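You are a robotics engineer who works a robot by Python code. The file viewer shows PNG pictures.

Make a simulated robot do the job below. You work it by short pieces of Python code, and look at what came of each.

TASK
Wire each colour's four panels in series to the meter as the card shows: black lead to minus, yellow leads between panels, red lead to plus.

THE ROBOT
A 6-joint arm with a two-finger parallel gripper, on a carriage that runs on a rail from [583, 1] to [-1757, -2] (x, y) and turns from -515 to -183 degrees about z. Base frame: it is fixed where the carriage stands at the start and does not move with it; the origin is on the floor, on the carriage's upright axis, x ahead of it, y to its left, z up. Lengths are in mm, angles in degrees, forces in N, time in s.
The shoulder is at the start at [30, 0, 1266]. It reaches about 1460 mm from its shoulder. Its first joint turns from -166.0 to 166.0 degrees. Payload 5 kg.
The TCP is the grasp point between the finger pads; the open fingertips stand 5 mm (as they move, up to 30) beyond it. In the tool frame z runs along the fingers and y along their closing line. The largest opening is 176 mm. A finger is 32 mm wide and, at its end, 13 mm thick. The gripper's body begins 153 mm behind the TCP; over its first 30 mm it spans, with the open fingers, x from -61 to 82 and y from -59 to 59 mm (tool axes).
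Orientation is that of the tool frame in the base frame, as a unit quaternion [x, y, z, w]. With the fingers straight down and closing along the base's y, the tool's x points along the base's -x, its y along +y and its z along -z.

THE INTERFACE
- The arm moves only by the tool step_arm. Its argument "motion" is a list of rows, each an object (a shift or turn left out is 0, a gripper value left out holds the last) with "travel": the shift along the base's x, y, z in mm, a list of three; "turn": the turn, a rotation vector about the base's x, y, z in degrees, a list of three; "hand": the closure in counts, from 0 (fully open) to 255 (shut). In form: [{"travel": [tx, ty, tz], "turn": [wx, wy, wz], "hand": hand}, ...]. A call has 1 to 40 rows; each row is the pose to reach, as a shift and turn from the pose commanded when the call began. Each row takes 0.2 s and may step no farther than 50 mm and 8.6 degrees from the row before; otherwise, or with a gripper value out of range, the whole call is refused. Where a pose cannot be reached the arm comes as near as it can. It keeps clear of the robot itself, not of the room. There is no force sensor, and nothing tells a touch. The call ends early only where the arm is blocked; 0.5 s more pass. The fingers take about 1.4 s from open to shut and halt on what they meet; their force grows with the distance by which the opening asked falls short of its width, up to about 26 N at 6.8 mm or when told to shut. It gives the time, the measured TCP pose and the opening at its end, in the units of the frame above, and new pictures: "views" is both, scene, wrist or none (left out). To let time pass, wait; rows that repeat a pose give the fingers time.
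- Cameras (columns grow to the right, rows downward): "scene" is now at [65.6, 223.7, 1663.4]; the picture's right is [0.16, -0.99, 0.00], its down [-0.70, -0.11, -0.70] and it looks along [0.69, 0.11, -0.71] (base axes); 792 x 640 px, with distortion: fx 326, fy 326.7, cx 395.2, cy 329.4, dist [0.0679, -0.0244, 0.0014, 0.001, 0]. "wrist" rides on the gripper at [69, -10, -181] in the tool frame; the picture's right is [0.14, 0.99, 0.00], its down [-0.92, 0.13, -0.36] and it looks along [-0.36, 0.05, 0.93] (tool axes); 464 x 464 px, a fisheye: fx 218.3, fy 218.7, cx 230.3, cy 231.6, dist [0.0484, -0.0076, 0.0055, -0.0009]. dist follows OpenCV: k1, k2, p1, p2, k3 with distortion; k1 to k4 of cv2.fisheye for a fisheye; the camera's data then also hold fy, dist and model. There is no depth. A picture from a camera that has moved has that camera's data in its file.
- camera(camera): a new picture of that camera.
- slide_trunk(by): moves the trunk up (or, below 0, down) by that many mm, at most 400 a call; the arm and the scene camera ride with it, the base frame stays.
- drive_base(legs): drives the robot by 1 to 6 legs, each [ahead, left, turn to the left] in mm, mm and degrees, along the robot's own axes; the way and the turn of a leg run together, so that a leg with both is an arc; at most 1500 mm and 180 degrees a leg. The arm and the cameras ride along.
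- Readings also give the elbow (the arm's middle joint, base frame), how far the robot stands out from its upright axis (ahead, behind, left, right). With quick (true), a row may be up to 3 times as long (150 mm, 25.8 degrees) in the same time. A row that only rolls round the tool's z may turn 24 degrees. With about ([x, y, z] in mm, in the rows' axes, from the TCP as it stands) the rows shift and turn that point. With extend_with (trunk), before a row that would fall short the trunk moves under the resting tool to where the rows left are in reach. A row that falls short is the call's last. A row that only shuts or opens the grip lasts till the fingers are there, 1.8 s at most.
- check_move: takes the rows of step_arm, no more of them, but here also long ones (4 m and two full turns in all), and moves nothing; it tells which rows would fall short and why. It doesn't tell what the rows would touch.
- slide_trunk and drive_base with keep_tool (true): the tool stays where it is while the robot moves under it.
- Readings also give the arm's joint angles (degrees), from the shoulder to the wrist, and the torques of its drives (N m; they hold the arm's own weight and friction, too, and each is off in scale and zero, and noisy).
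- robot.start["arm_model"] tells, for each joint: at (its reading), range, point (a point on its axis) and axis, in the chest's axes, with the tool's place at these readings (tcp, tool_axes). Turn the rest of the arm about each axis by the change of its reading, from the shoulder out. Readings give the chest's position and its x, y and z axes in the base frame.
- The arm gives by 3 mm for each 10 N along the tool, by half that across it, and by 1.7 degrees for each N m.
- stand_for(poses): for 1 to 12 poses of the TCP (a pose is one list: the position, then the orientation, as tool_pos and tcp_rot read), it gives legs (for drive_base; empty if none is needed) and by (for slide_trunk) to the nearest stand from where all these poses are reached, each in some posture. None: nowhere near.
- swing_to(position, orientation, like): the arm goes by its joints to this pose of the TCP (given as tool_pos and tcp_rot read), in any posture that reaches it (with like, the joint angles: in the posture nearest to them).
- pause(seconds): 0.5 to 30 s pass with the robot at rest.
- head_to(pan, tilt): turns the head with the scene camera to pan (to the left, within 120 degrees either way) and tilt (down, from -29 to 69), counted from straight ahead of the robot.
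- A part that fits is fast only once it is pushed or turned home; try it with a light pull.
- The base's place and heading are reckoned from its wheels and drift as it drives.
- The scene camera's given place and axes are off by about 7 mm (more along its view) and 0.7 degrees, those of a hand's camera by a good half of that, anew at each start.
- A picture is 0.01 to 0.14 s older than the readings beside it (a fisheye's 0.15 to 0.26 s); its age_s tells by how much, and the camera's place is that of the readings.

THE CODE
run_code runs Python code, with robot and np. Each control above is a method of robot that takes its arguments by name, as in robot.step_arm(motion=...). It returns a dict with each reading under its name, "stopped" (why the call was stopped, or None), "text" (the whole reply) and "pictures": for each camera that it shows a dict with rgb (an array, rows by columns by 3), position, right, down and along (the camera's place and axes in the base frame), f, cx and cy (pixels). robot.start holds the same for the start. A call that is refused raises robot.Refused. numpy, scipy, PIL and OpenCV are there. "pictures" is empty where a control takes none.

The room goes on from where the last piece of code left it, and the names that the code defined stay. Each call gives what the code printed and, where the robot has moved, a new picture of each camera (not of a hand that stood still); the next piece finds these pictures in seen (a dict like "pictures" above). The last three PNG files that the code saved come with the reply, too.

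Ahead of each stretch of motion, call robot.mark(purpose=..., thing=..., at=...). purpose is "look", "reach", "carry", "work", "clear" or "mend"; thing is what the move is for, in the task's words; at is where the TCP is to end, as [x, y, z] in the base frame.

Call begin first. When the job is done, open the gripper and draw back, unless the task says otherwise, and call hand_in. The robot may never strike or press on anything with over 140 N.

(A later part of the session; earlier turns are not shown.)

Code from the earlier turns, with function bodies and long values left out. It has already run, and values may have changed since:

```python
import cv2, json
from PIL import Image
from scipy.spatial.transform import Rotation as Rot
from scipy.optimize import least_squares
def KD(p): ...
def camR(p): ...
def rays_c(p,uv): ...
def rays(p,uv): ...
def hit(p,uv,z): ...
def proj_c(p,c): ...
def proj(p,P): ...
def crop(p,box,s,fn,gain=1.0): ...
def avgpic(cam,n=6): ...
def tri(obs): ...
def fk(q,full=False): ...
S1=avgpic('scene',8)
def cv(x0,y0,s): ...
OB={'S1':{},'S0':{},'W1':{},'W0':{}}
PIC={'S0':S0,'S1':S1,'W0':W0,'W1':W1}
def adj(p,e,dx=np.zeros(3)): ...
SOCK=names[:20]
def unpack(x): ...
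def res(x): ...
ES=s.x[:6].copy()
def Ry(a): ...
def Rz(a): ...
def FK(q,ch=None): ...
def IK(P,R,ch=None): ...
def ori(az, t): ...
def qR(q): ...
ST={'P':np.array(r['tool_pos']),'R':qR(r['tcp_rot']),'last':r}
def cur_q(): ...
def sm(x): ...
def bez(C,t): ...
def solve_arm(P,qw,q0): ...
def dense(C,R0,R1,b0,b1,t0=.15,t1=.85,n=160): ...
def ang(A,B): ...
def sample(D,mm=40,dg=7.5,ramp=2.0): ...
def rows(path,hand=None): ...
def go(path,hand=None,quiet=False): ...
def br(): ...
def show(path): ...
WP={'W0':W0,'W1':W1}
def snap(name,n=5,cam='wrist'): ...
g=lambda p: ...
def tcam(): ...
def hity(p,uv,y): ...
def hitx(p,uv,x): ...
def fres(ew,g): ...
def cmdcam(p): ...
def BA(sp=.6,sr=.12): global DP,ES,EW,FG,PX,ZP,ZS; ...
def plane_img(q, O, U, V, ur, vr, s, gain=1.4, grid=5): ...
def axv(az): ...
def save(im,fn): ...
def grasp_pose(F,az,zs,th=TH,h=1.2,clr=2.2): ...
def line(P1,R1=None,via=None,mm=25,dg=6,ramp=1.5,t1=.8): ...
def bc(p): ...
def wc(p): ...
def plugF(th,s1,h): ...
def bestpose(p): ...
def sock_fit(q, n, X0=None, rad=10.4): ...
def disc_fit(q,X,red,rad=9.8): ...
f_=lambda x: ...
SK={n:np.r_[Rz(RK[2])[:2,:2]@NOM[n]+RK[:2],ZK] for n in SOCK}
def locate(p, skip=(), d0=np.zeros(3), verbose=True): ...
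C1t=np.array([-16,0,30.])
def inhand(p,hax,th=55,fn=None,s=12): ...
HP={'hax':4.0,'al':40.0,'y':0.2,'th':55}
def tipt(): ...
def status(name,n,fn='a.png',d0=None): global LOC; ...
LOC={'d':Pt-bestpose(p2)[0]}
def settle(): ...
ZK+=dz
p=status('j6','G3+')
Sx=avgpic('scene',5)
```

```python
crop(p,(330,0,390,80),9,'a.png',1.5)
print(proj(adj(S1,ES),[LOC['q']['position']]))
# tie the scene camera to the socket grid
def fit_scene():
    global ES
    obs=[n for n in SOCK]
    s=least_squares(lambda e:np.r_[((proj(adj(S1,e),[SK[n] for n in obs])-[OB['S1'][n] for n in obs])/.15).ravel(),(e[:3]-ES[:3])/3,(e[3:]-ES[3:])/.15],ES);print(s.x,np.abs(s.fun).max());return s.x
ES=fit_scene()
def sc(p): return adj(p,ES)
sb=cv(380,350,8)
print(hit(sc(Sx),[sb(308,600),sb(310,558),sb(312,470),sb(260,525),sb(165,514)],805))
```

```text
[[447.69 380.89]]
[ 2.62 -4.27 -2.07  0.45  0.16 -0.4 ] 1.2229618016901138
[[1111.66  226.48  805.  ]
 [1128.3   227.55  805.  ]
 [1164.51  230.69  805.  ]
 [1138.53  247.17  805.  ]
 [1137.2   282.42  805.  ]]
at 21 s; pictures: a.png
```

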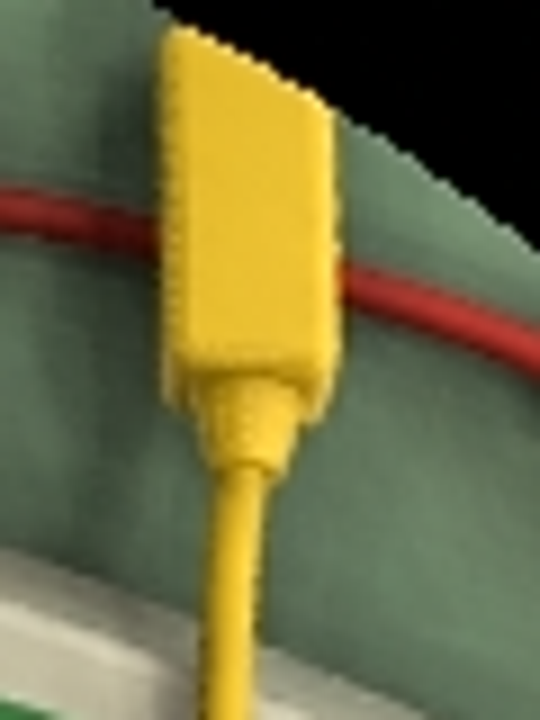

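```python
ja=cv(330,0,9);qj=LOC['q'];PIC['j6']=qj
print(tri([(qj,ja(237,470)),(sc(Sx),sb(312,455))]),tri([(qj,ja(250,352)),(sc(Sx),sb(312,472))]))
def frame(az,pitch=0,roll=0):
    M=Rz(az)@Ry(pitch)@Rot.from_euler('x',roll,degrees=True).as_matrix();return M[:,0],M[:,2]
def gpose(F,az,pitch=0,th=55,hax=4.8,clr=2.4):
    a_,u_=frame(az,pitch);R=ori(az,th-pitch);s1=32*np.cos(np.radians(th))+clr
    return np.array(F)-a_*s1-u_*hax-R@C1t,R
def release_path(Pend,Rend,b1,mid=None,back=50,t0=.22,t1=.9,app=60):
    z_=ST['R'][:,2];P0_=ST['P']
    C=[P0_,P0_-z_*back,P0_-z_*back*1.8]+([] if mid is None else list(mid))+[Pend+[0,0,app],Pend]
    return sample(dense(C,ST['R'],Rend,br(),b1,t0,t1))
Pg,Rg=gpose([1124,227,810],184,22);Pp=Pg+[0,0,50];print(Pg)
path=release_path(Pp,Rg,0);show(path);print(robot.check_move(motion=rows(path))['text'])
```

```text
(array([1156.84,  230.83,  826.88]), [0.4, 0.4]) (array([1149.1 ,  229.35,  826.98]), [1.3, 1.3])
[1147.9   228.67  847.2 ]
[1305.61  175.59  875.08] [ 0.57 -0.   -0.82] [-18.68  53.05 132.    16.59 -39.82   2.51]
[1290.74  176.52  893.73] [ 0.57 -0.   -0.82] [-19.29  51.07 134.13  17.08 -39.94   2.66]
[1271.39  180.19  911.01] [ 0.5   0.01 -0.86] [-19.09  47.63 134.29  16.63 -32.07   3.08]
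[1257.48  184.07  919.64] [ 0.4   0.03 -0.91] [-18.33  45.15 132.45  15.73 -21.63   3.49]
[1244.34  188.36  925.68] [ 0.3   0.04 -0.95] [-17.61  43.57 129.96  14.83 -11.19   3.9 ]
[1231.3   193.05  930.04] [ 0.18  0.05 -0.98] [-17.    42.82 126.93  13.93  -0.76   4.31]
[1218.15  198.1   932.95] [ 0.06  0.06 -1.  ] [-16.57  42.89 123.44  13.04   9.62   4.71]
[1205.23  203.32  934.38] [-0.06  0.06 -1.  ] [-16.36  43.72 119.7   12.18  19.56   5.1 ]
[1192.61  208.62  934.32] [-0.19  0.05 -0.98] [-16.39  45.22 115.82  11.36  28.98   5.47]
[1180.26  213.97  932.53] [-0.3   0.03 -0.95] [-16.65  47.31 111.84  10.6   37.89   5.82]
[1168.17  219.35  928.4 ] [-0.42  0.   -0.91] [-17.11  49.94 107.83   9.87  46.28   6.15]
[1156.8   224.52  920.4 ] [-0.52 -0.03 -0.86] [-17.72  53.05 103.91   9.22  53.81   6.45]
[1148.8   228.25  905.55] [-0.54 -0.04 -0.84] [-18.19  54.74 103.26   9.37  54.57   6.43]
[1147.9   228.67  897.2 ] [-0.54 -0.04 -0.84] [-18.24  55.37 103.23   9.47  53.97   6.33]
every row is in reach
at 21 s; pictures: scene, wrist
```

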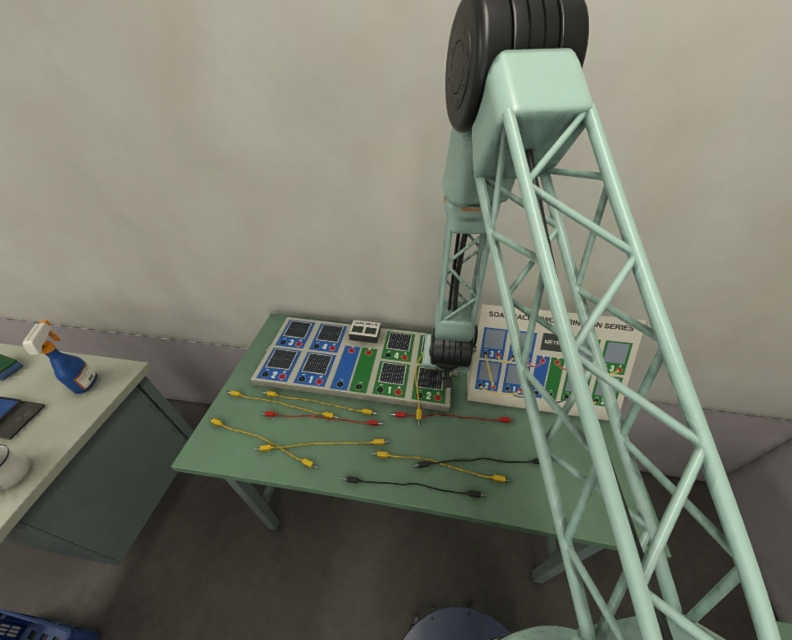

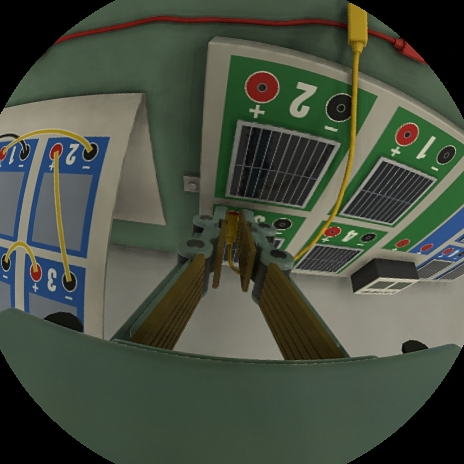

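```python
Pg,Rg=gpose([1126,228,811],184,30);Pp=Pg+[0,0,45]
path=release_path(Pp,Rg,0)
robot.mark(purpose="clear",thing="yellow plug in green panel 3 plus",at=[float(v) for v in ST['P']])
go([(ST['P'],ST['R'])],hand=210,quiet=True)
robot.mark(purpose="reach",thing="yellow lead, second plug",at=[float(v) for v in Pg])
go(path);settle();p=snap('b1');Sx=avgpic('scene',5)
q,Pt,Rt=locate(p)
crop(p,(190,200,280,320),7,'a.png',1.4);crop(Sx,(380,320,470,440),7,'b.png',1.3)
```

```text
t 24.6 pos [1145.5, 229.2, 894.4] err [ 0.99 -0.09 -1.77] rot [-0.01  0.32  0.23] w 30.9 q [-19.1  52.3 109.    9.3  43.6   6.6] chest [562.4, 0.7, 1265.6]
used {'BM-': ([-0.0, 0.0], np.float64(11.1)), 'GM-': ([0.0, -0.0], np.float64(11.0)), 'G1-': ([-0.1, 0.0], np.float64(10.9)), 'G2-': ([-0.0, 0.0], np.float64(10.9))} 
 tool-read [-0.07  1.3   1.47] tool-cmd [1.19 1.57 0.06] rot-cmd [0.23 0.26 0.11]
at 25 s; pictures: scene, wrist, a.png, b.png
```

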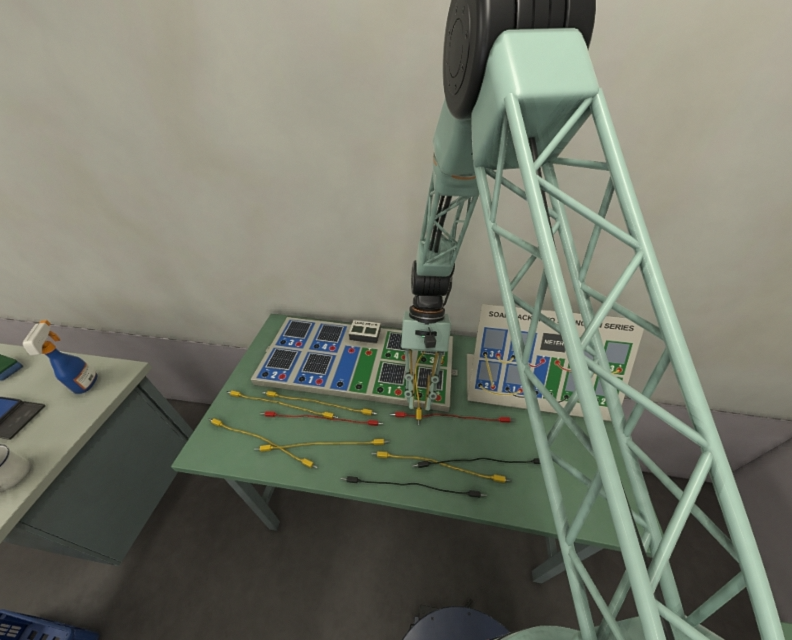

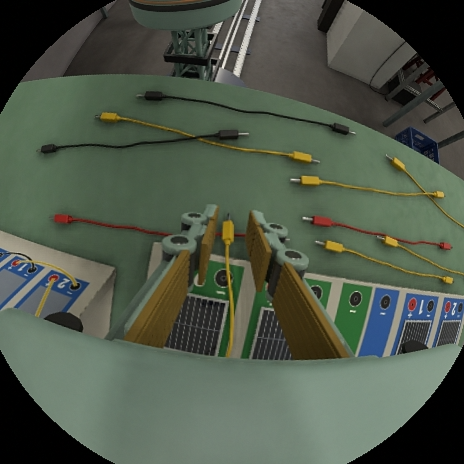

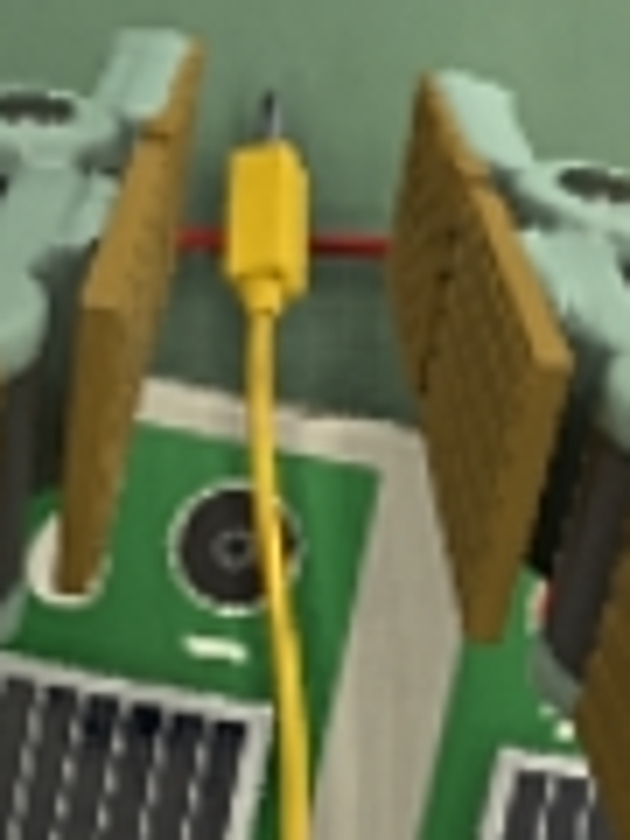

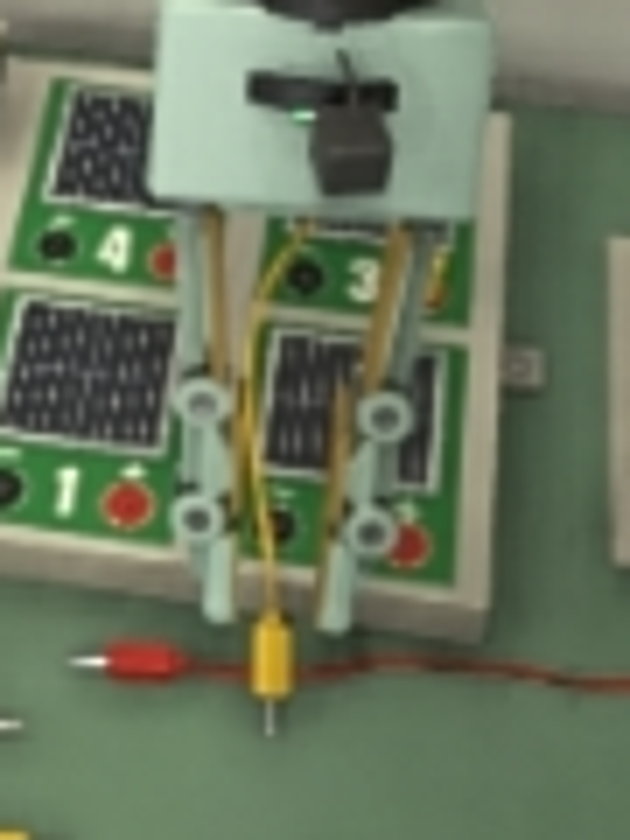

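```python
from scipy.spatial import ConvexHull
from scipy.ndimage import map_coordinates
PLN=26.;PW=6.0;RB=1.0
_d=np.array([[x,y,z] for x in(-1,0,1) for y in(-1,0,1) for z in(-1,0,1) if x or y or z],float);_d/=np.linalg.norm(_d,axis=1)[:,None]
BOX=np.concatenate([np.array([x,y,z])+RB*_d for x in(-RB,-PLN+RB) for y in(-PW+RB,PW-RB) for z in(-PW+RB,PW-RB)])
def pM(x): return Rz(x[3])@Ry(x[4])@Rot.from_euler('x',x[5],degrees=True).as_matrix()
def ppts(x,L): return x[:3]+np.array(L,float)@pM(x).T
def edge_obs(q,x,w=1.9,ends=True):
    uv=proj(q,ppts(x,BOX));h=ConvexHull(uv).vertices;out=[];cen=uv.mean(0)
    ax=proj(q,ppts(x,[[18,0,0],[0,0,0],[-26,0,0],[-45,0,0]]))
    def dseg(p_,a_,b_):
        t=np.clip((p_-a_)@(b_-a_)/((b_-a_)@(b_-a_)),0,1);return np.linalg.norm(p_-a_-t*(b_-a_))
    pxmm=q['f']/np.linalg.norm(x[:3]-q['position'])
    for i,j in zip(h,np.roll(h,-1)):
        L=np.linalg.norm(uv[j]-uv[i])
        if L<1.6:continue
        nrm=np.array([uv[j,1]-uv[i,1],uv[i,0]-uv[j,0]])/L
        if nrm@(uv[i]-cen)<0:nrm=-nrm
        m=max(1,int(L))
        for t in (np.arange(m)+.5)/m:
            p_=uv[i]*(1-t)+uv[j]*t
            if dseg(p_+nrm,ax[0],ax[1])<2.2*pxmm or dseg(p_+nrm,ax[2],ax[3])<4.2*pxmm:continue
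            s_=np.linspace(-w,w,15);pp=p_+s_[:,None]*nrm
            if pp.min()<1 or (q['model']=='fisheye' and np.hypot(*(pp[-1]-[231,232]))>250):continue
            col=np.stack([map_coordinates(q['rgb'][...,k],pp[:,::-1].T,order=1) for k in range(3)],1);d=col[0]-col[-1]
            if np.linalg.norm(d)<18:continue
            al=np.clip((col-col[-1])@d/(d@d),0,1);e=-w+np.trapezoid(al,s_)
            out.append((BOX[i]*(1-t)+BOX[j]*t,nrm,p_+e*nrm))
    return out
def plugfit(views,x0,sig,tips={},fn=None,s=9):
    x0=np.array(x0,float);sig=np.array(sig,float);nv=len(views);y=np.r_[x0,np.zeros(3*nv)]
    def V(y,k):
        q=dict(views[k]);q['position']=q['position']+y[6+3*k:9+3*k];return q
    for it in range(7):
        E=[edge_obs(V(y,k),y[:6],(2.6 if it<3 else 1.9) if views[k]['model']=='fisheye' else 1.6) for k in range(nv)]
        def rs(y):
            o=[(y[:6]-x0)/sig,y[6:9]/.05,y[9:]/1.0]
            for k in range(nv):
                if E[k]:o.append(((proj(V(y,k),ppts(y,[e[0] for e in E[k]]))-[e[2] for e in E[k]])*[e[1] for e in E[k]]).sum(1)/.35)
                if k in tips:o.append((proj(V(y,k),ppts(y,[[17.3,0,0]]))[0]-tips[k])/.25)
            return np.concatenate(o)
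        s_=least_squares(rs,y,loss='soft_l1');y=s_.x
    sd=np.sqrt(np.diag(np.linalg.inv(s_.jac.T@s_.jac)))[:6];print('plug',y[:6],'sd',sd,'shifts',y[9:],'rms',round(float(np.sqrt(np.mean(s_.fun**2))),2))
    if fn:
        ims=[]
        for k in range(nv):
            q=V(y,k);c_=proj(q,ppts(y,[[-8,0,0]]))[0];hw=36 if q['model']=='fisheye' else 18;ss=int(s*36/hw/1.5);x0_,y0_=int(c_[0]-hw),int(c_[1]-hw)
            im=np.array(Image.fromarray(np.clip(q['rgb']*1.4,0,255).astype(np.uint8)).crop((x0_,y0_,x0_+2*hw,y0_+2*hw)).resize((2*hw*ss,2*hw*ss),Image.BICUBIC))
            tp=lambda uv:np.round((uv-[x0_,y0_]+.5)*ss-.5).astype(np.int32)
            uv=proj(q,ppts(y,BOX));cv2.polylines(im,[tp(uv[ConvexHull(uv).vertices])],True,(0,255,255),1)
            for e in tp(proj(q,ppts(y,[[17.3,0,0],[-32,0,0]]))):cv2.circle(im,tuple(int(v) for v in e),3,(255,0,255),1)
            ims.append(im)
        save(np.hstack(ims),fn)
    return y[:6]
ba=cv(190,200,7);bb=cv(380,320,7)
x=plugfit([q,sc(Sx),qj],[1126,228,811,184,30,-20],[5,5,5,10,15,20],tips={0:ba(270,95),1:bb(269,735)},fn='a.png');print(ppts(x,[[18,0,0],[-32,0,0]]))
```

```text
plug [1127.68  228.04  805.17  187.96   30.56  -23.85] sd [0.23 0.15 1.41 0.57 1.18 0.91] shifts [-2.33  0.28 -0.58  2.59 -0.22 -0.16] rms 0.69
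[[1112.33  225.89  796.02]
 [1154.97  231.86  821.44]]
at 25 s; pictures: a.png
```

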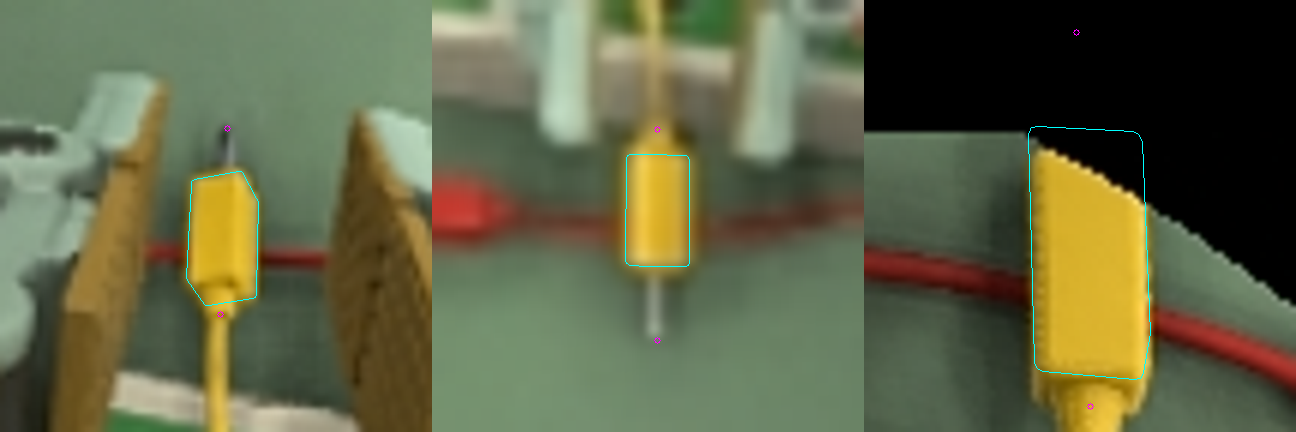

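```python
ZT=799.8
x=plugfit([q,sc(Sx)],[1127,228,811,187,30,-23],[5,5,.4,10,15,20],tips={0:ba(270,95),1:bb(269,735)});print(ppts(x,[[18,0,0],[-32,0,0]]))
x2=plugfit([q,sc(Sx),qj],x,[1,1,.4,3,3,3],tips={0:ba(270,95),1:bb(269,735)},fn='a.png');print(ppts(x2,[[18,0,0],[-32,0,0]]))
print(tri([(q,ba(262,310)),(qj,ja(243,455))]),tri([(q,ba(270,95)),(sc(Sx),bb(269,735))]))
```

```text
plug [1128.53  227.79  810.9   188.37   33.21  -17.54] sd [0.18 0.13 0.41 0.51 1.11 1.26] shifts [ 0.32 -0.    0.17] rms 0.34
[[1113.63  225.6   801.05]
 [1155.02  231.69  828.43]]
plug [1128.19  227.97  809.94  187.65   29.72  -22.99] sd [0.23 0.17 1.07 0.64 1.39 0.9 ] shifts [-0.13  0.12 -0.04 -0.65 -0.6   1.69] rms 0.63
[[1112.7   225.89  801.02]
 [1155.73  231.67  825.81]]
(array([1155.31,  231.33,  825.01]), [0.2, 0.2]) (array([1114.03,  226.14,  800.75]), [0.5, 0.5])
at 25 s; pictures: a.png
```

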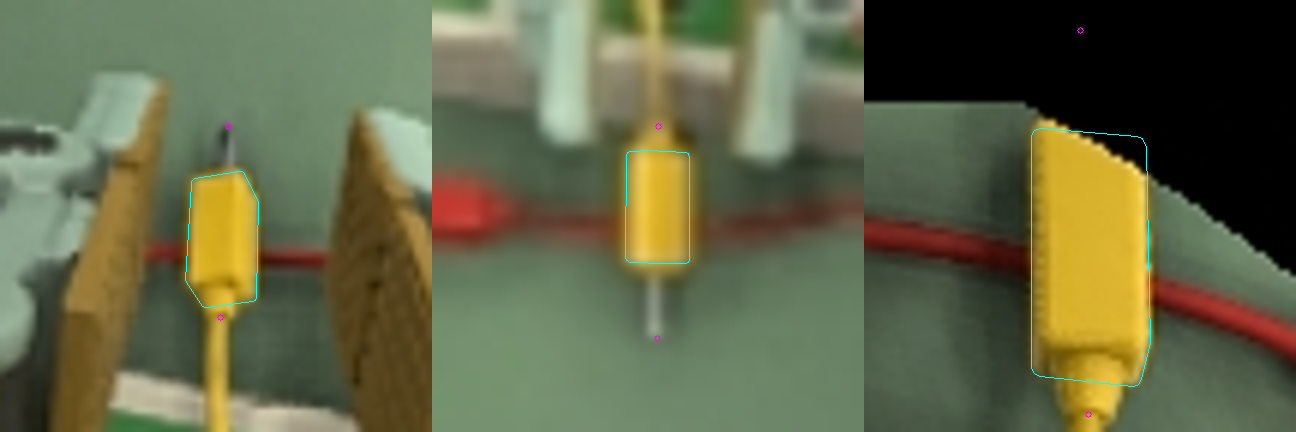

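```python
def gpose2(x,th=55,hax=4.8,clr=2.6):
    M=pM(x);R=M@ori(0,th);s1=32*np.cos(np.radians(th))+clr
    return np.array(x[:3])-M[:,0]*s1-M[:,2]*hax-R@C1t,R,s1
def corners(P,R,w):
    return np.array([P+R@[xx,yy,30] for xx in(-16,16) for yy in(-w/2-13,-w/2,w/2,w/2+13)])
def grasp(x,off,th=55,hax=4.8,clr=2.6,dR=np.eye(3),hand=None,via=18):
    Pg,Rg,s1=gpose2(x,th,hax,clr);print('lowest finger corner',corners(Pg,Rg,31)[:,2].min(),'q',IK(Pg,Rg)[br()])
    HP.update(hax=hax,al=s1+18,y=0.1,th=th)
    Pc=Pg-off;path=line(Pc,dR.T@Rg,via=[Pc+[0,0,via]],mm=18);path=path+[path[-1]]
    r=go(path,hand=[hand]*(len(path)-1)+[255]);return r
xg=np.array([1128.4,227.9,810.4,188,31,-20.]);off=Pt-ST['P'];dR=Rt@ST['R'].T
grasp(xg,off,hax=7,dR=dR);settle();p=snap('h2');Sx=avgpic('scene',5)
def handpic(p,fn='a.png',extra=None):
    t=np.radians(HP['th']);at=np.array([np.cos(t),0,np.sin(t)]);up=np.array([np.sin(t),0,-np.cos(t)]);T=tcam();T['rgb']=p['rgb']
    im=np.hstack([plane_img(T,C1t+up*(HP['hax']+d),np.array([0,1.,0]),at,(-14,14),(-15,50),10,gain=1.8)[0] for d in(5.7,0)]);save(im,fn)
handpic(p);print(HP);crop(Sx,(395,385,445,435),10,'b.png',1.3)
```

```text
lowest finger corner 807.1987192323231 q [-14.22  56.5  109.17  21.59  40.79 -27.59]
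t 27.3 pos [1149.7, 221.3, 847.3] err [ 1.69  0.1  -0.55] rot [ 0.04  0.22 -0.01] w 12.5 q [-14.3  56.5 109.2  21.3  40.7 -27.2] chest [562.5, 0.7, 1265.6]
{'hax': 7, 'al': np.float64(38.95444596323348), 'y': 0.1, 'th': 55}
at 28 s; pictures: scene, wrist, a.png, b.png
```

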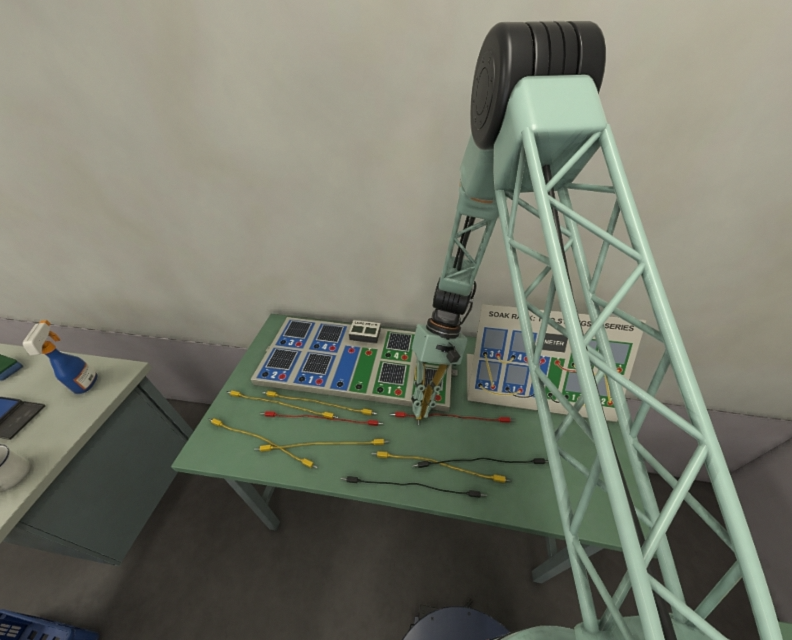

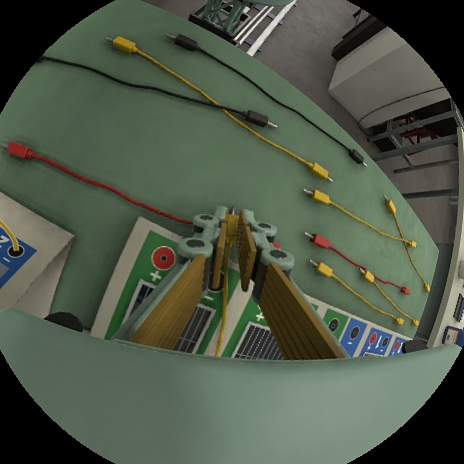

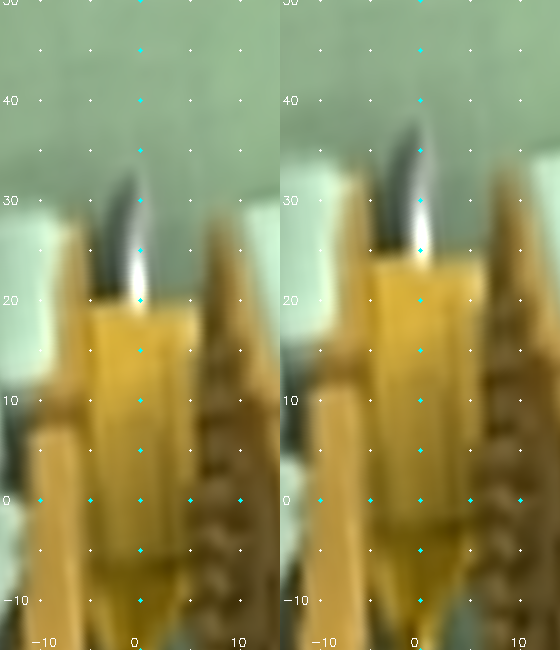

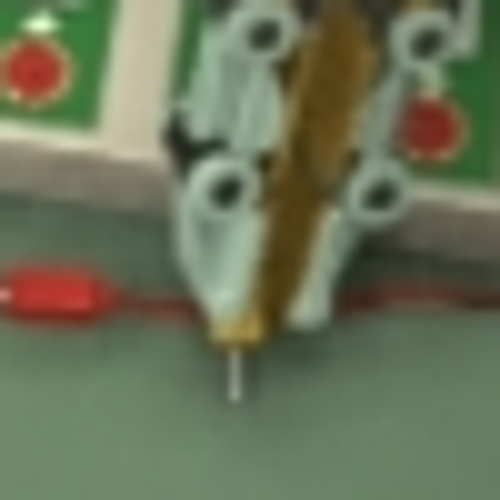

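```python
q,Pt,Rt=locate(p)
def rel(X,Pt,Rt,th=55):
    t=np.radians(th);at=np.array([np.cos(t),0,np.sin(t)]);up=np.array([np.sin(t),0,-np.cos(t)]);Y=Rt.T@(X-Pt)-C1t;return np.array([Y@at,Y@up,Y[1]])
print(rel(ppts(xg,[[18,0,0]])[0],Pt,Rt),rel(xg[:3],Pt,Rt))
HP.update(hax=6.3,al=38.6,y=-0.2)
def carry(n,az=180,h=9,lift=110,mid=None,app=90,off=np.array([-.5,2.5,0]),t0=.08,t1=.85,b1=1,dry=False,tilt=0):
    Ri=ori(az,HP['th']-90+tilt);Pp=SK[n]+[0,0,h]-Ri@tipt()-off
    C=[ST['P'],ST['P']+[0,0,lift]]+([] if mid is None else list(mid))+[Pp+[0,0,app],Pp]
    path=sample(dense(C,ST['R'],Ri,br(),b1,t0,t1));Q=np.array([e[2] for e in path])
    print(len(path),'rows; q min',Q.min(0),'max',Q.max(0),'top',max(e[0][2] for e in path));ck=robot.check_move(motion=rows(path))['text'];print(ck)
    if dry or 'every row' not in ck:
        show(path);return None
    robot.mark(purpose="carry",thing=NAME(n),at=[float(v) for v in Pp-[0,0,h+17.5]])
    go(path);settle();return path
def NAME(n):
    col='black' if n[1:] in('M-','1-') else 'red' if n[1:] in('M+','4+') else 'yellow'
    return col+" lead to "+{'B':'blue','G':'green'}[n[0]]+(" meter " if n[1]=='M' else " panel "+n[1]+" ")+{'+':'plus','-':'minus'}[n[2]]
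carry('G4-',mid=[[1290,330,990]],dry=True)
```

```text
used {'G2+': ([0.0, -0.0], np.float64(10.7))} 
 tool-read [-0.28  0.13 -0.01] tool-cmd [ 0.65  1.44 -0.57] rot-cmd [ 0.06  0.26 -0.01]
[38.15  7.2   0.2 ] [20.15  7.21  0.2 ]
13 rows; q min [-33.84  41.34 109.61  20.63 -30.2  -27.01] max [-14.24  55.51 123.71  41.79  42.46  -6.59] top 966.5700464244555
every row is in reach
[1148.49  221.57  858.13] [-0.44  0.13 -0.89] [-14.24  55.51 109.71  21.2   40.92 -27.01]
[1153.63  225.53  882.22] [-0.44  0.13 -0.89] [-14.46  53.56 109.61  20.63  42.46 -25.84]
[1169.92  238.11  912.77] [-0.32  0.15 -0.93] [-15.54  49.09 112.8   22.48  36.48 -24.52]
[1188.45  252.51  932.64] [-0.2   0.15 -0.97] [-16.97  45.88 115.37  24.58  29.7  -23.03]
[1207.65  267.52  946.84] [-0.08  0.16 -0.98] [-18.71  43.57 117.6   26.84  22.37 -21.41]
[1227.02  282.79  957.03] [ 0.05  0.15 -0.99] [-20.75  42.06 119.55  29.27  14.54 -19.69]
[1246.21  298.03  963.67] [ 0.17  0.13 -0.98] [-23.09  41.34 121.21  31.84   6.23 -17.86]
[1264.82  312.97  966.57] [ 0.29  0.11 -0.95] [-25.72  41.48 122.52  34.55  -2.55 -15.92]
[1282.46  327.33  964.69] [ 0.41  0.08 -0.91] [-28.59  42.6  123.41  37.41 -11.76 -13.89]
[1298.66  340.82  954.65] [ 0.51  0.04 -0.86] [-31.66  45.04 123.71  40.4  -21.45 -11.76]
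[1310.5   351.12  924.75] [ 0.57 -0.   -0.82] [-33.8   49.14 122.7   41.79 -28.53  -9.49]
[1312.25  352.77  901.33] [ 0.57 -0.   -0.82] [-33.84  51.38 122.02  40.01 -29.71  -7.41]
[1312.35  352.86  892.5 ] [ 0.57 -0.   -0.82] [-33.84  52.2  121.83  39.31 -30.2   -6.59]
at 28 s; pictures: scene, wrist
```

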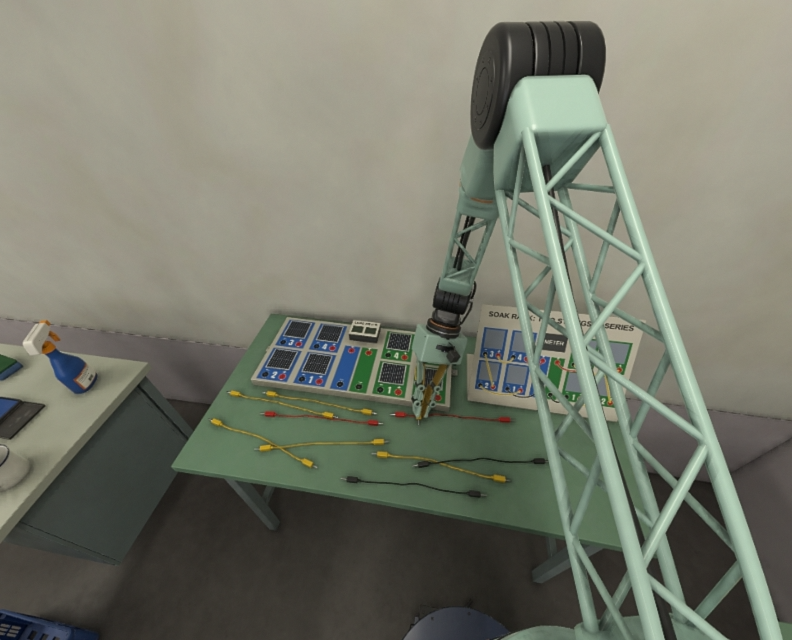

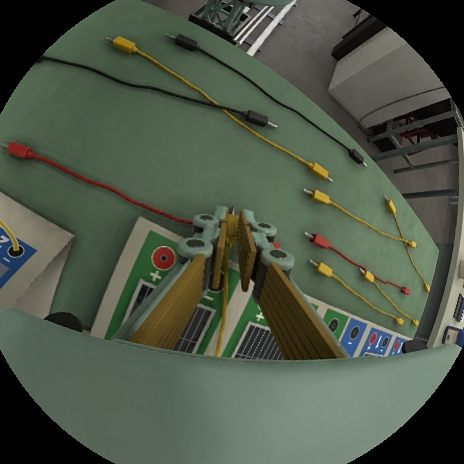

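```python
HP.update(hax=6.9,al=38.1,y=-0.1)
carry('G4-',mid=[[1290,330,975]],h=7);LOC['d']=np.zeros(3);p=status('k1','G4-');Sx=avgpic('scene',4);crop(Sx,(350,300,470,420),6,'b.png',1.3)
```

```text
13 rows; q min [-33.8   41.91 109.63  20.65 -30.3  -27.01] max [-14.24  55.51 123.56  41.53  42.39  -6.42] top 960.0836309631303
every row is in reach
t 30.8 pos [1312.1, 353.0, 889.2] err [-0.85  0.24 -0.8 ] rot [-0.21 -0.06  0.29] w 11.9 q [-33.9  52.5 121.6  39.4 -30.4  -6.9] chest [562.5, 0.7, 1265.7]
k1 tip-socket [-1.16 -1.    7.09] tool-cmd [-1.9   1.53 -0.02] read-cmd [-0.85  0.14 -0.8 ] rot [-0.16 -0.26  0.29] w 11.9 tq [  0.22 -62.16  -4.95  -0.08  -1.84   0.43]
at 31 s; pictures: scene, wrist, a.png, b.png
```

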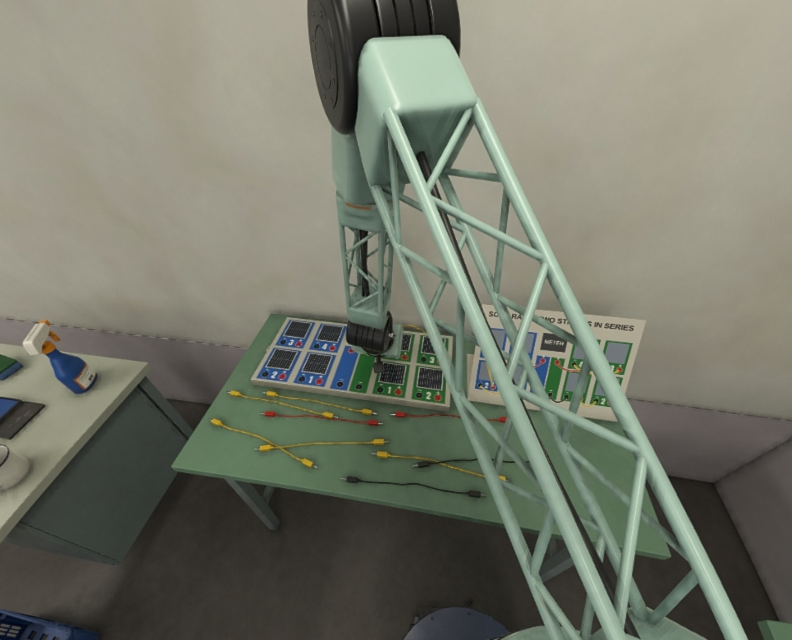

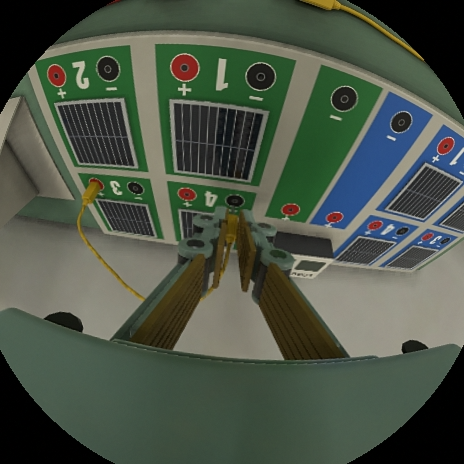

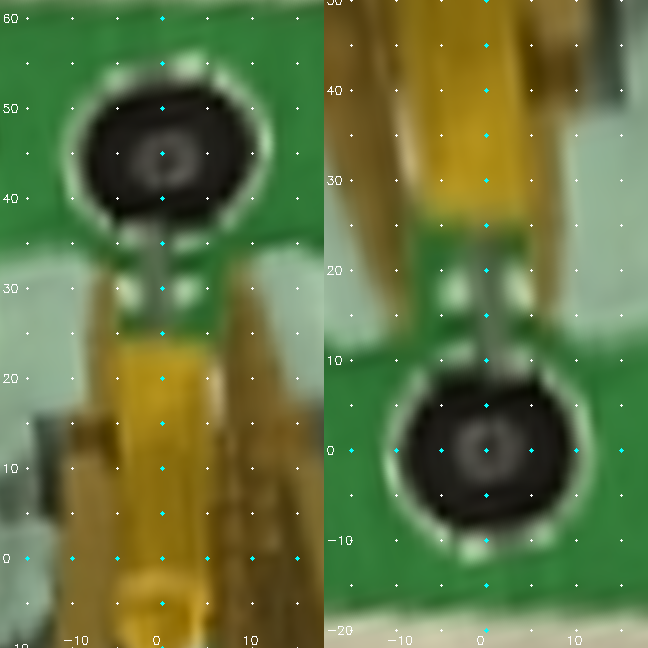

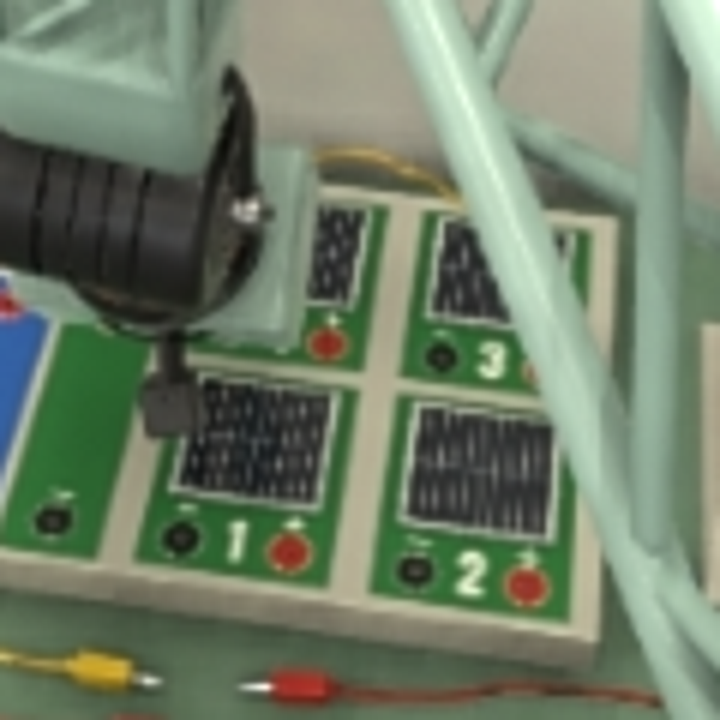

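```python
NI=[0]
def insert(n,dx=0,dy=0,press=6.5,pull=1.5):
    NI[0]+=1;tag='%s_%d_'%(n,NI[0]);off=LOC['off'].copy();d=SK[n]+[dx,dy,0]-LOC['tip']
    robot.mark(purpose="work",thing=NAME(n).replace(' lead to',' plug into'),at=[float(v) for v in ST['P']+d-[0,0,17.4]])
    Pn=ST['P']+d;go([(np.r_[Pn[:2],(ST['P'][2]+Pn[2])/2+.5],ST['R']),(Pn+[0,0,.5],ST['R']),(Pn-[0,0,4],ST['R'])],quiet=True);settle();status(tag+'a',n)
    if LOC['tip'][2]-ZK>-2.4:print('NOT ENTERED');return False
    return home(n,Pn,tag,press,pull)
def home(n,Pn,tag,press=6.5,pull=1.5):
    go(line(Pn-[0,0,17.4+press],mm=7,ramp=.7),quiet=True);settle();status(tag+'b',n,'b.png');d1=ZK-LOC['tip'][2]
    if d1<16.3:print('NOT HOME');return False
    go(line(Pn-[0,0,d1-pull],mm=8,ramp=.4),quiet=True);settle();status(tag+'c',n,'c.png');d2=ZK-LOC['tip'][2]
    print('HOLDS' if d1-d2<.5 else 'CAME UP',d1,d2)
    save(np.hstack([np.array(Image.open(f))[130:,324:] for f in('a.png','b.png','c.png')]),'a.png');import os;os.remove('b.png');os.remove('c.png')
    return d1-d2<.5
HP['y']=-0.3;LOC['tip']=LOC['Pt']+LOC['Rt']@tipt()
insert('G4-')
```

```text
G4-_1_a tip-socket [ 0.58  0.29 -0.46] tool-cmd [-1.74  1.97  3.33] read-cmd [-0.1   1.74  2.39] rot [-0.27 -0.71  0.19] w 11.9 tq [ -0.01 -56.08  -2.99  -0.28  -0.17   0.59]
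NOT ENTERED
at 33 s; pictures: scene, wrist, a.png
```

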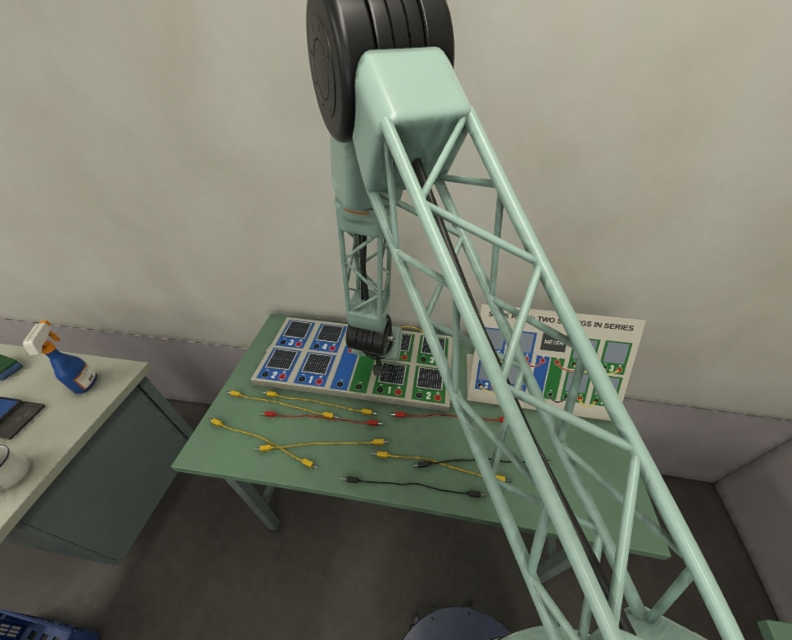

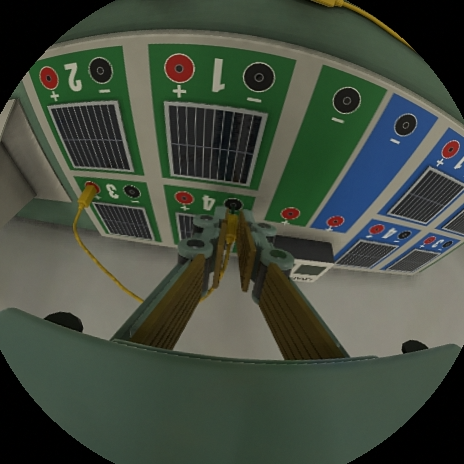

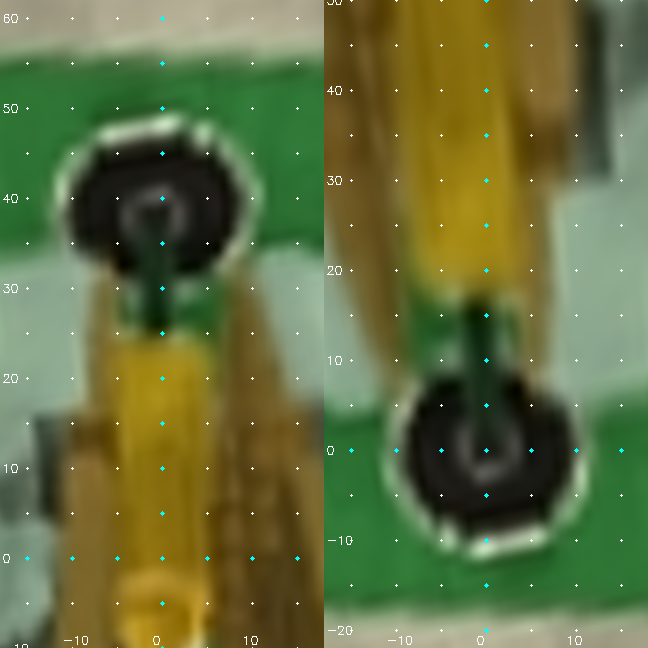

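```python
p=snap('k2',n=16);q=LOC['q'];q=dict(q);q['rgb']=p['rgb']
im,raw,u,v=plane_img(q,SK['G4-'],np.array([0,-1.,0]),np.array([1.,0,0]),(-12,12),(-12,22),18,gain=3.5)
f=raw[...,1]-raw[...,0];f=np.clip(128+f*10,0,255).astype(np.uint8)
q1=locate(WP['k1'],verbose=False)[0]
im1=plane_img(q1,SK['G4-'],np.array([0,-1.,0]),np.array([1.,0,0]),(-12,12),(-12,22),18,gain=3.0)[0]
save(np.hstack([im,np.dstack([f]*3),im1]),'a.png')
```

```text
at 33 s; pictures: a.png
```

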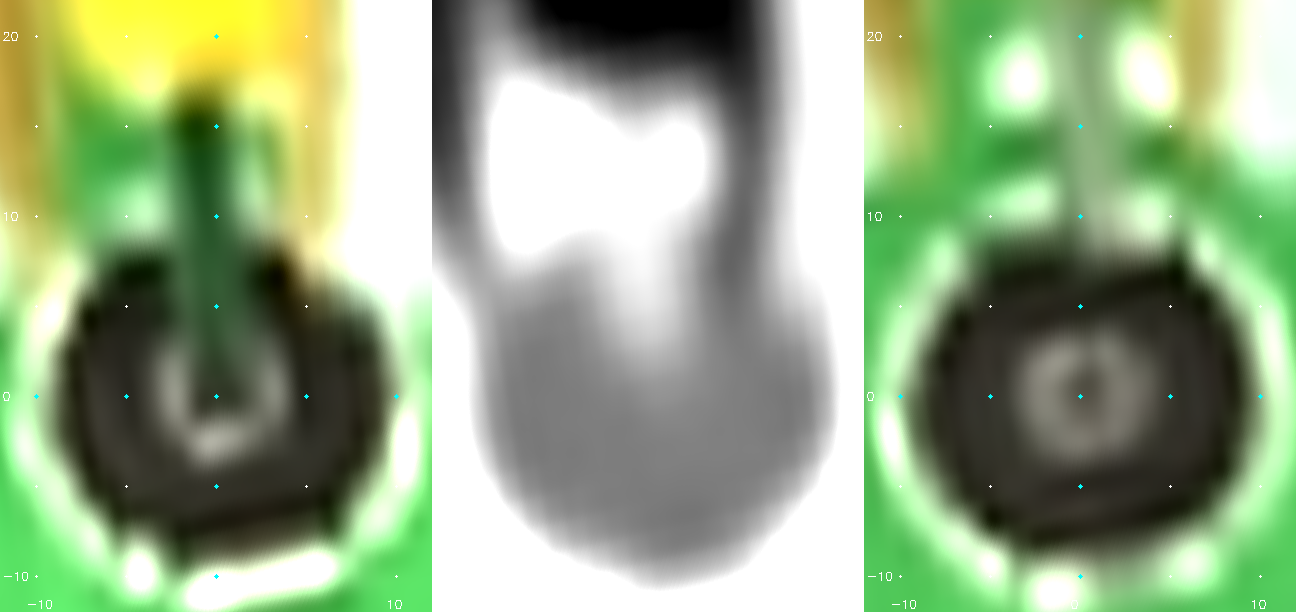

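```python
robot.mark(purpose="mend",thing="yellow plug into green panel 4 minus",at=[float(v) for v in ST['P']+[-1.2,-.6,0]])
Pn=ST['P']+[-1.2,-.6,4]
go([(Pn+[.6,.3,-1.5],ST['R']),(Pn+[0,0,-2],ST['R']),(Pn+[0,0,-4],ST['R'])],quiet=True);settle();p=status('k3','G4-')
```

```text
k3 tip-socket [-1.63 -0.09 -3.76] tool-cmd [-2.18  1.88  0.29] read-cmd [-0.7   0.24  0.49] rot [-0.03 -0.1   0.39] w 11.9 tq [  2.55 -61.56  -4.84   0.14  -2.33   0.4 ]
at 34 s; pictures: scene, wrist, a.png
```

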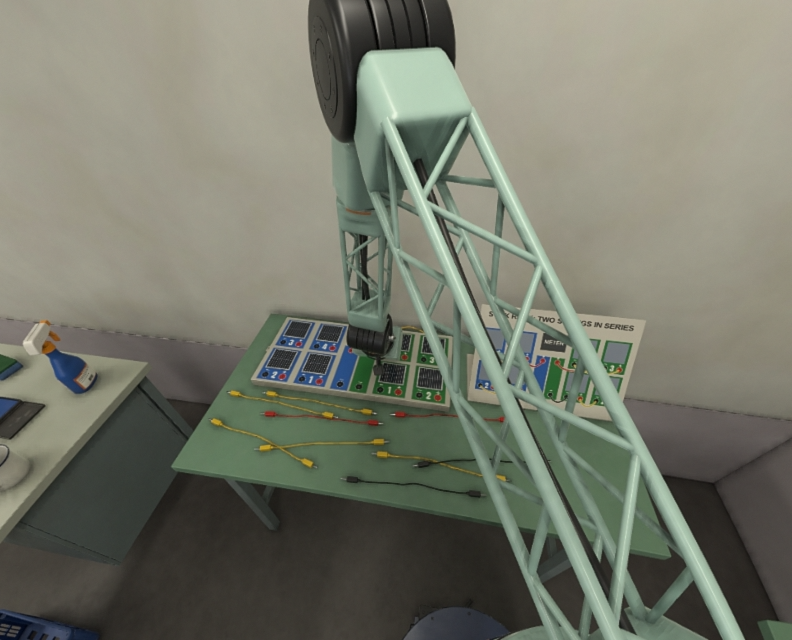

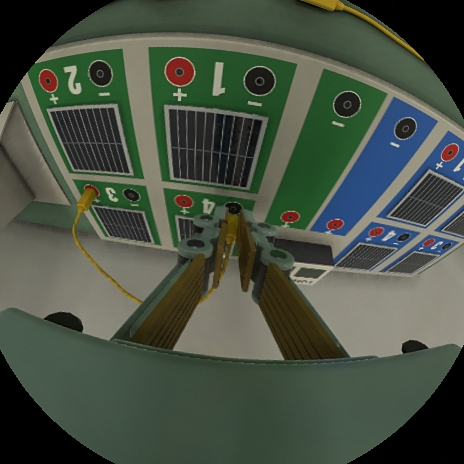

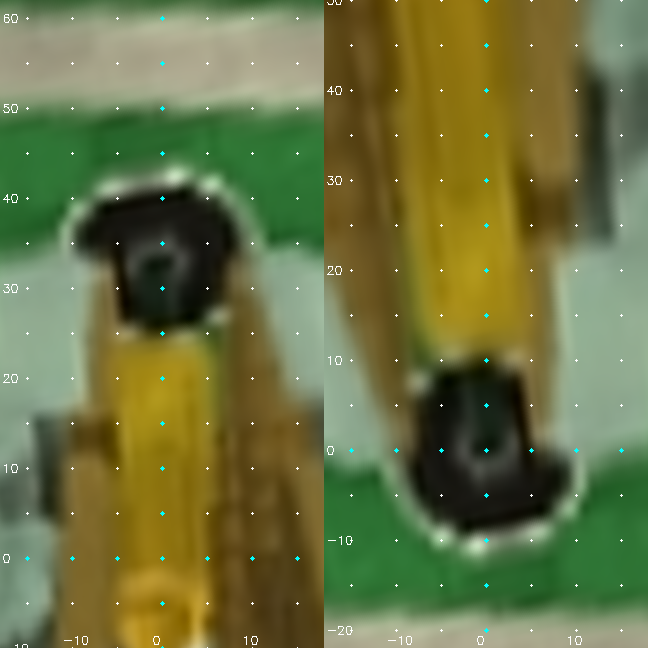

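```python
HP.update(hax=5.7,al=39.1);LOC['tip']=LOC['Pt']+LOC['Rt']@tipt();print(LOC['tip']-SK['G4-'])
robot.mark(purpose="work",thing="yellow plug into green panel 4 minus",at=[float(v) for v in ST['P']-[0,0,13]])
Pn=ST['P']+[0,0,ZK-LOC['tip'][2]+.3]
home('G4-',Pn,'k4')
```

```text
[-0.43 -0.08 -4.75]
k4b tip-socket [  0.03  -0.16 -17.21] tool-cmd [-2.43  1.78  6.36] read-cmd [-1.    1.44  6.44] rot [ 0.01 -0.84  0.35] w 11.9 tq [  2.9  -51.79  -2.96   0.15   0.05   0.42]
k4c tip-socket [ -0.11  -0.17 -17.12] tool-cmd [-1.87  1.77 -1.42] read-cmd [ 0.2   0.34 -1.55] rot [ 0.   -0.11  0.37] w 11.9 tq [  3.89 -63.46  -4.33  -0.65  -3.03   1.03]
HOLDS 17.21036493175575 17.115317296368744
at 37 s; pictures: scene, wrist, a.png
```

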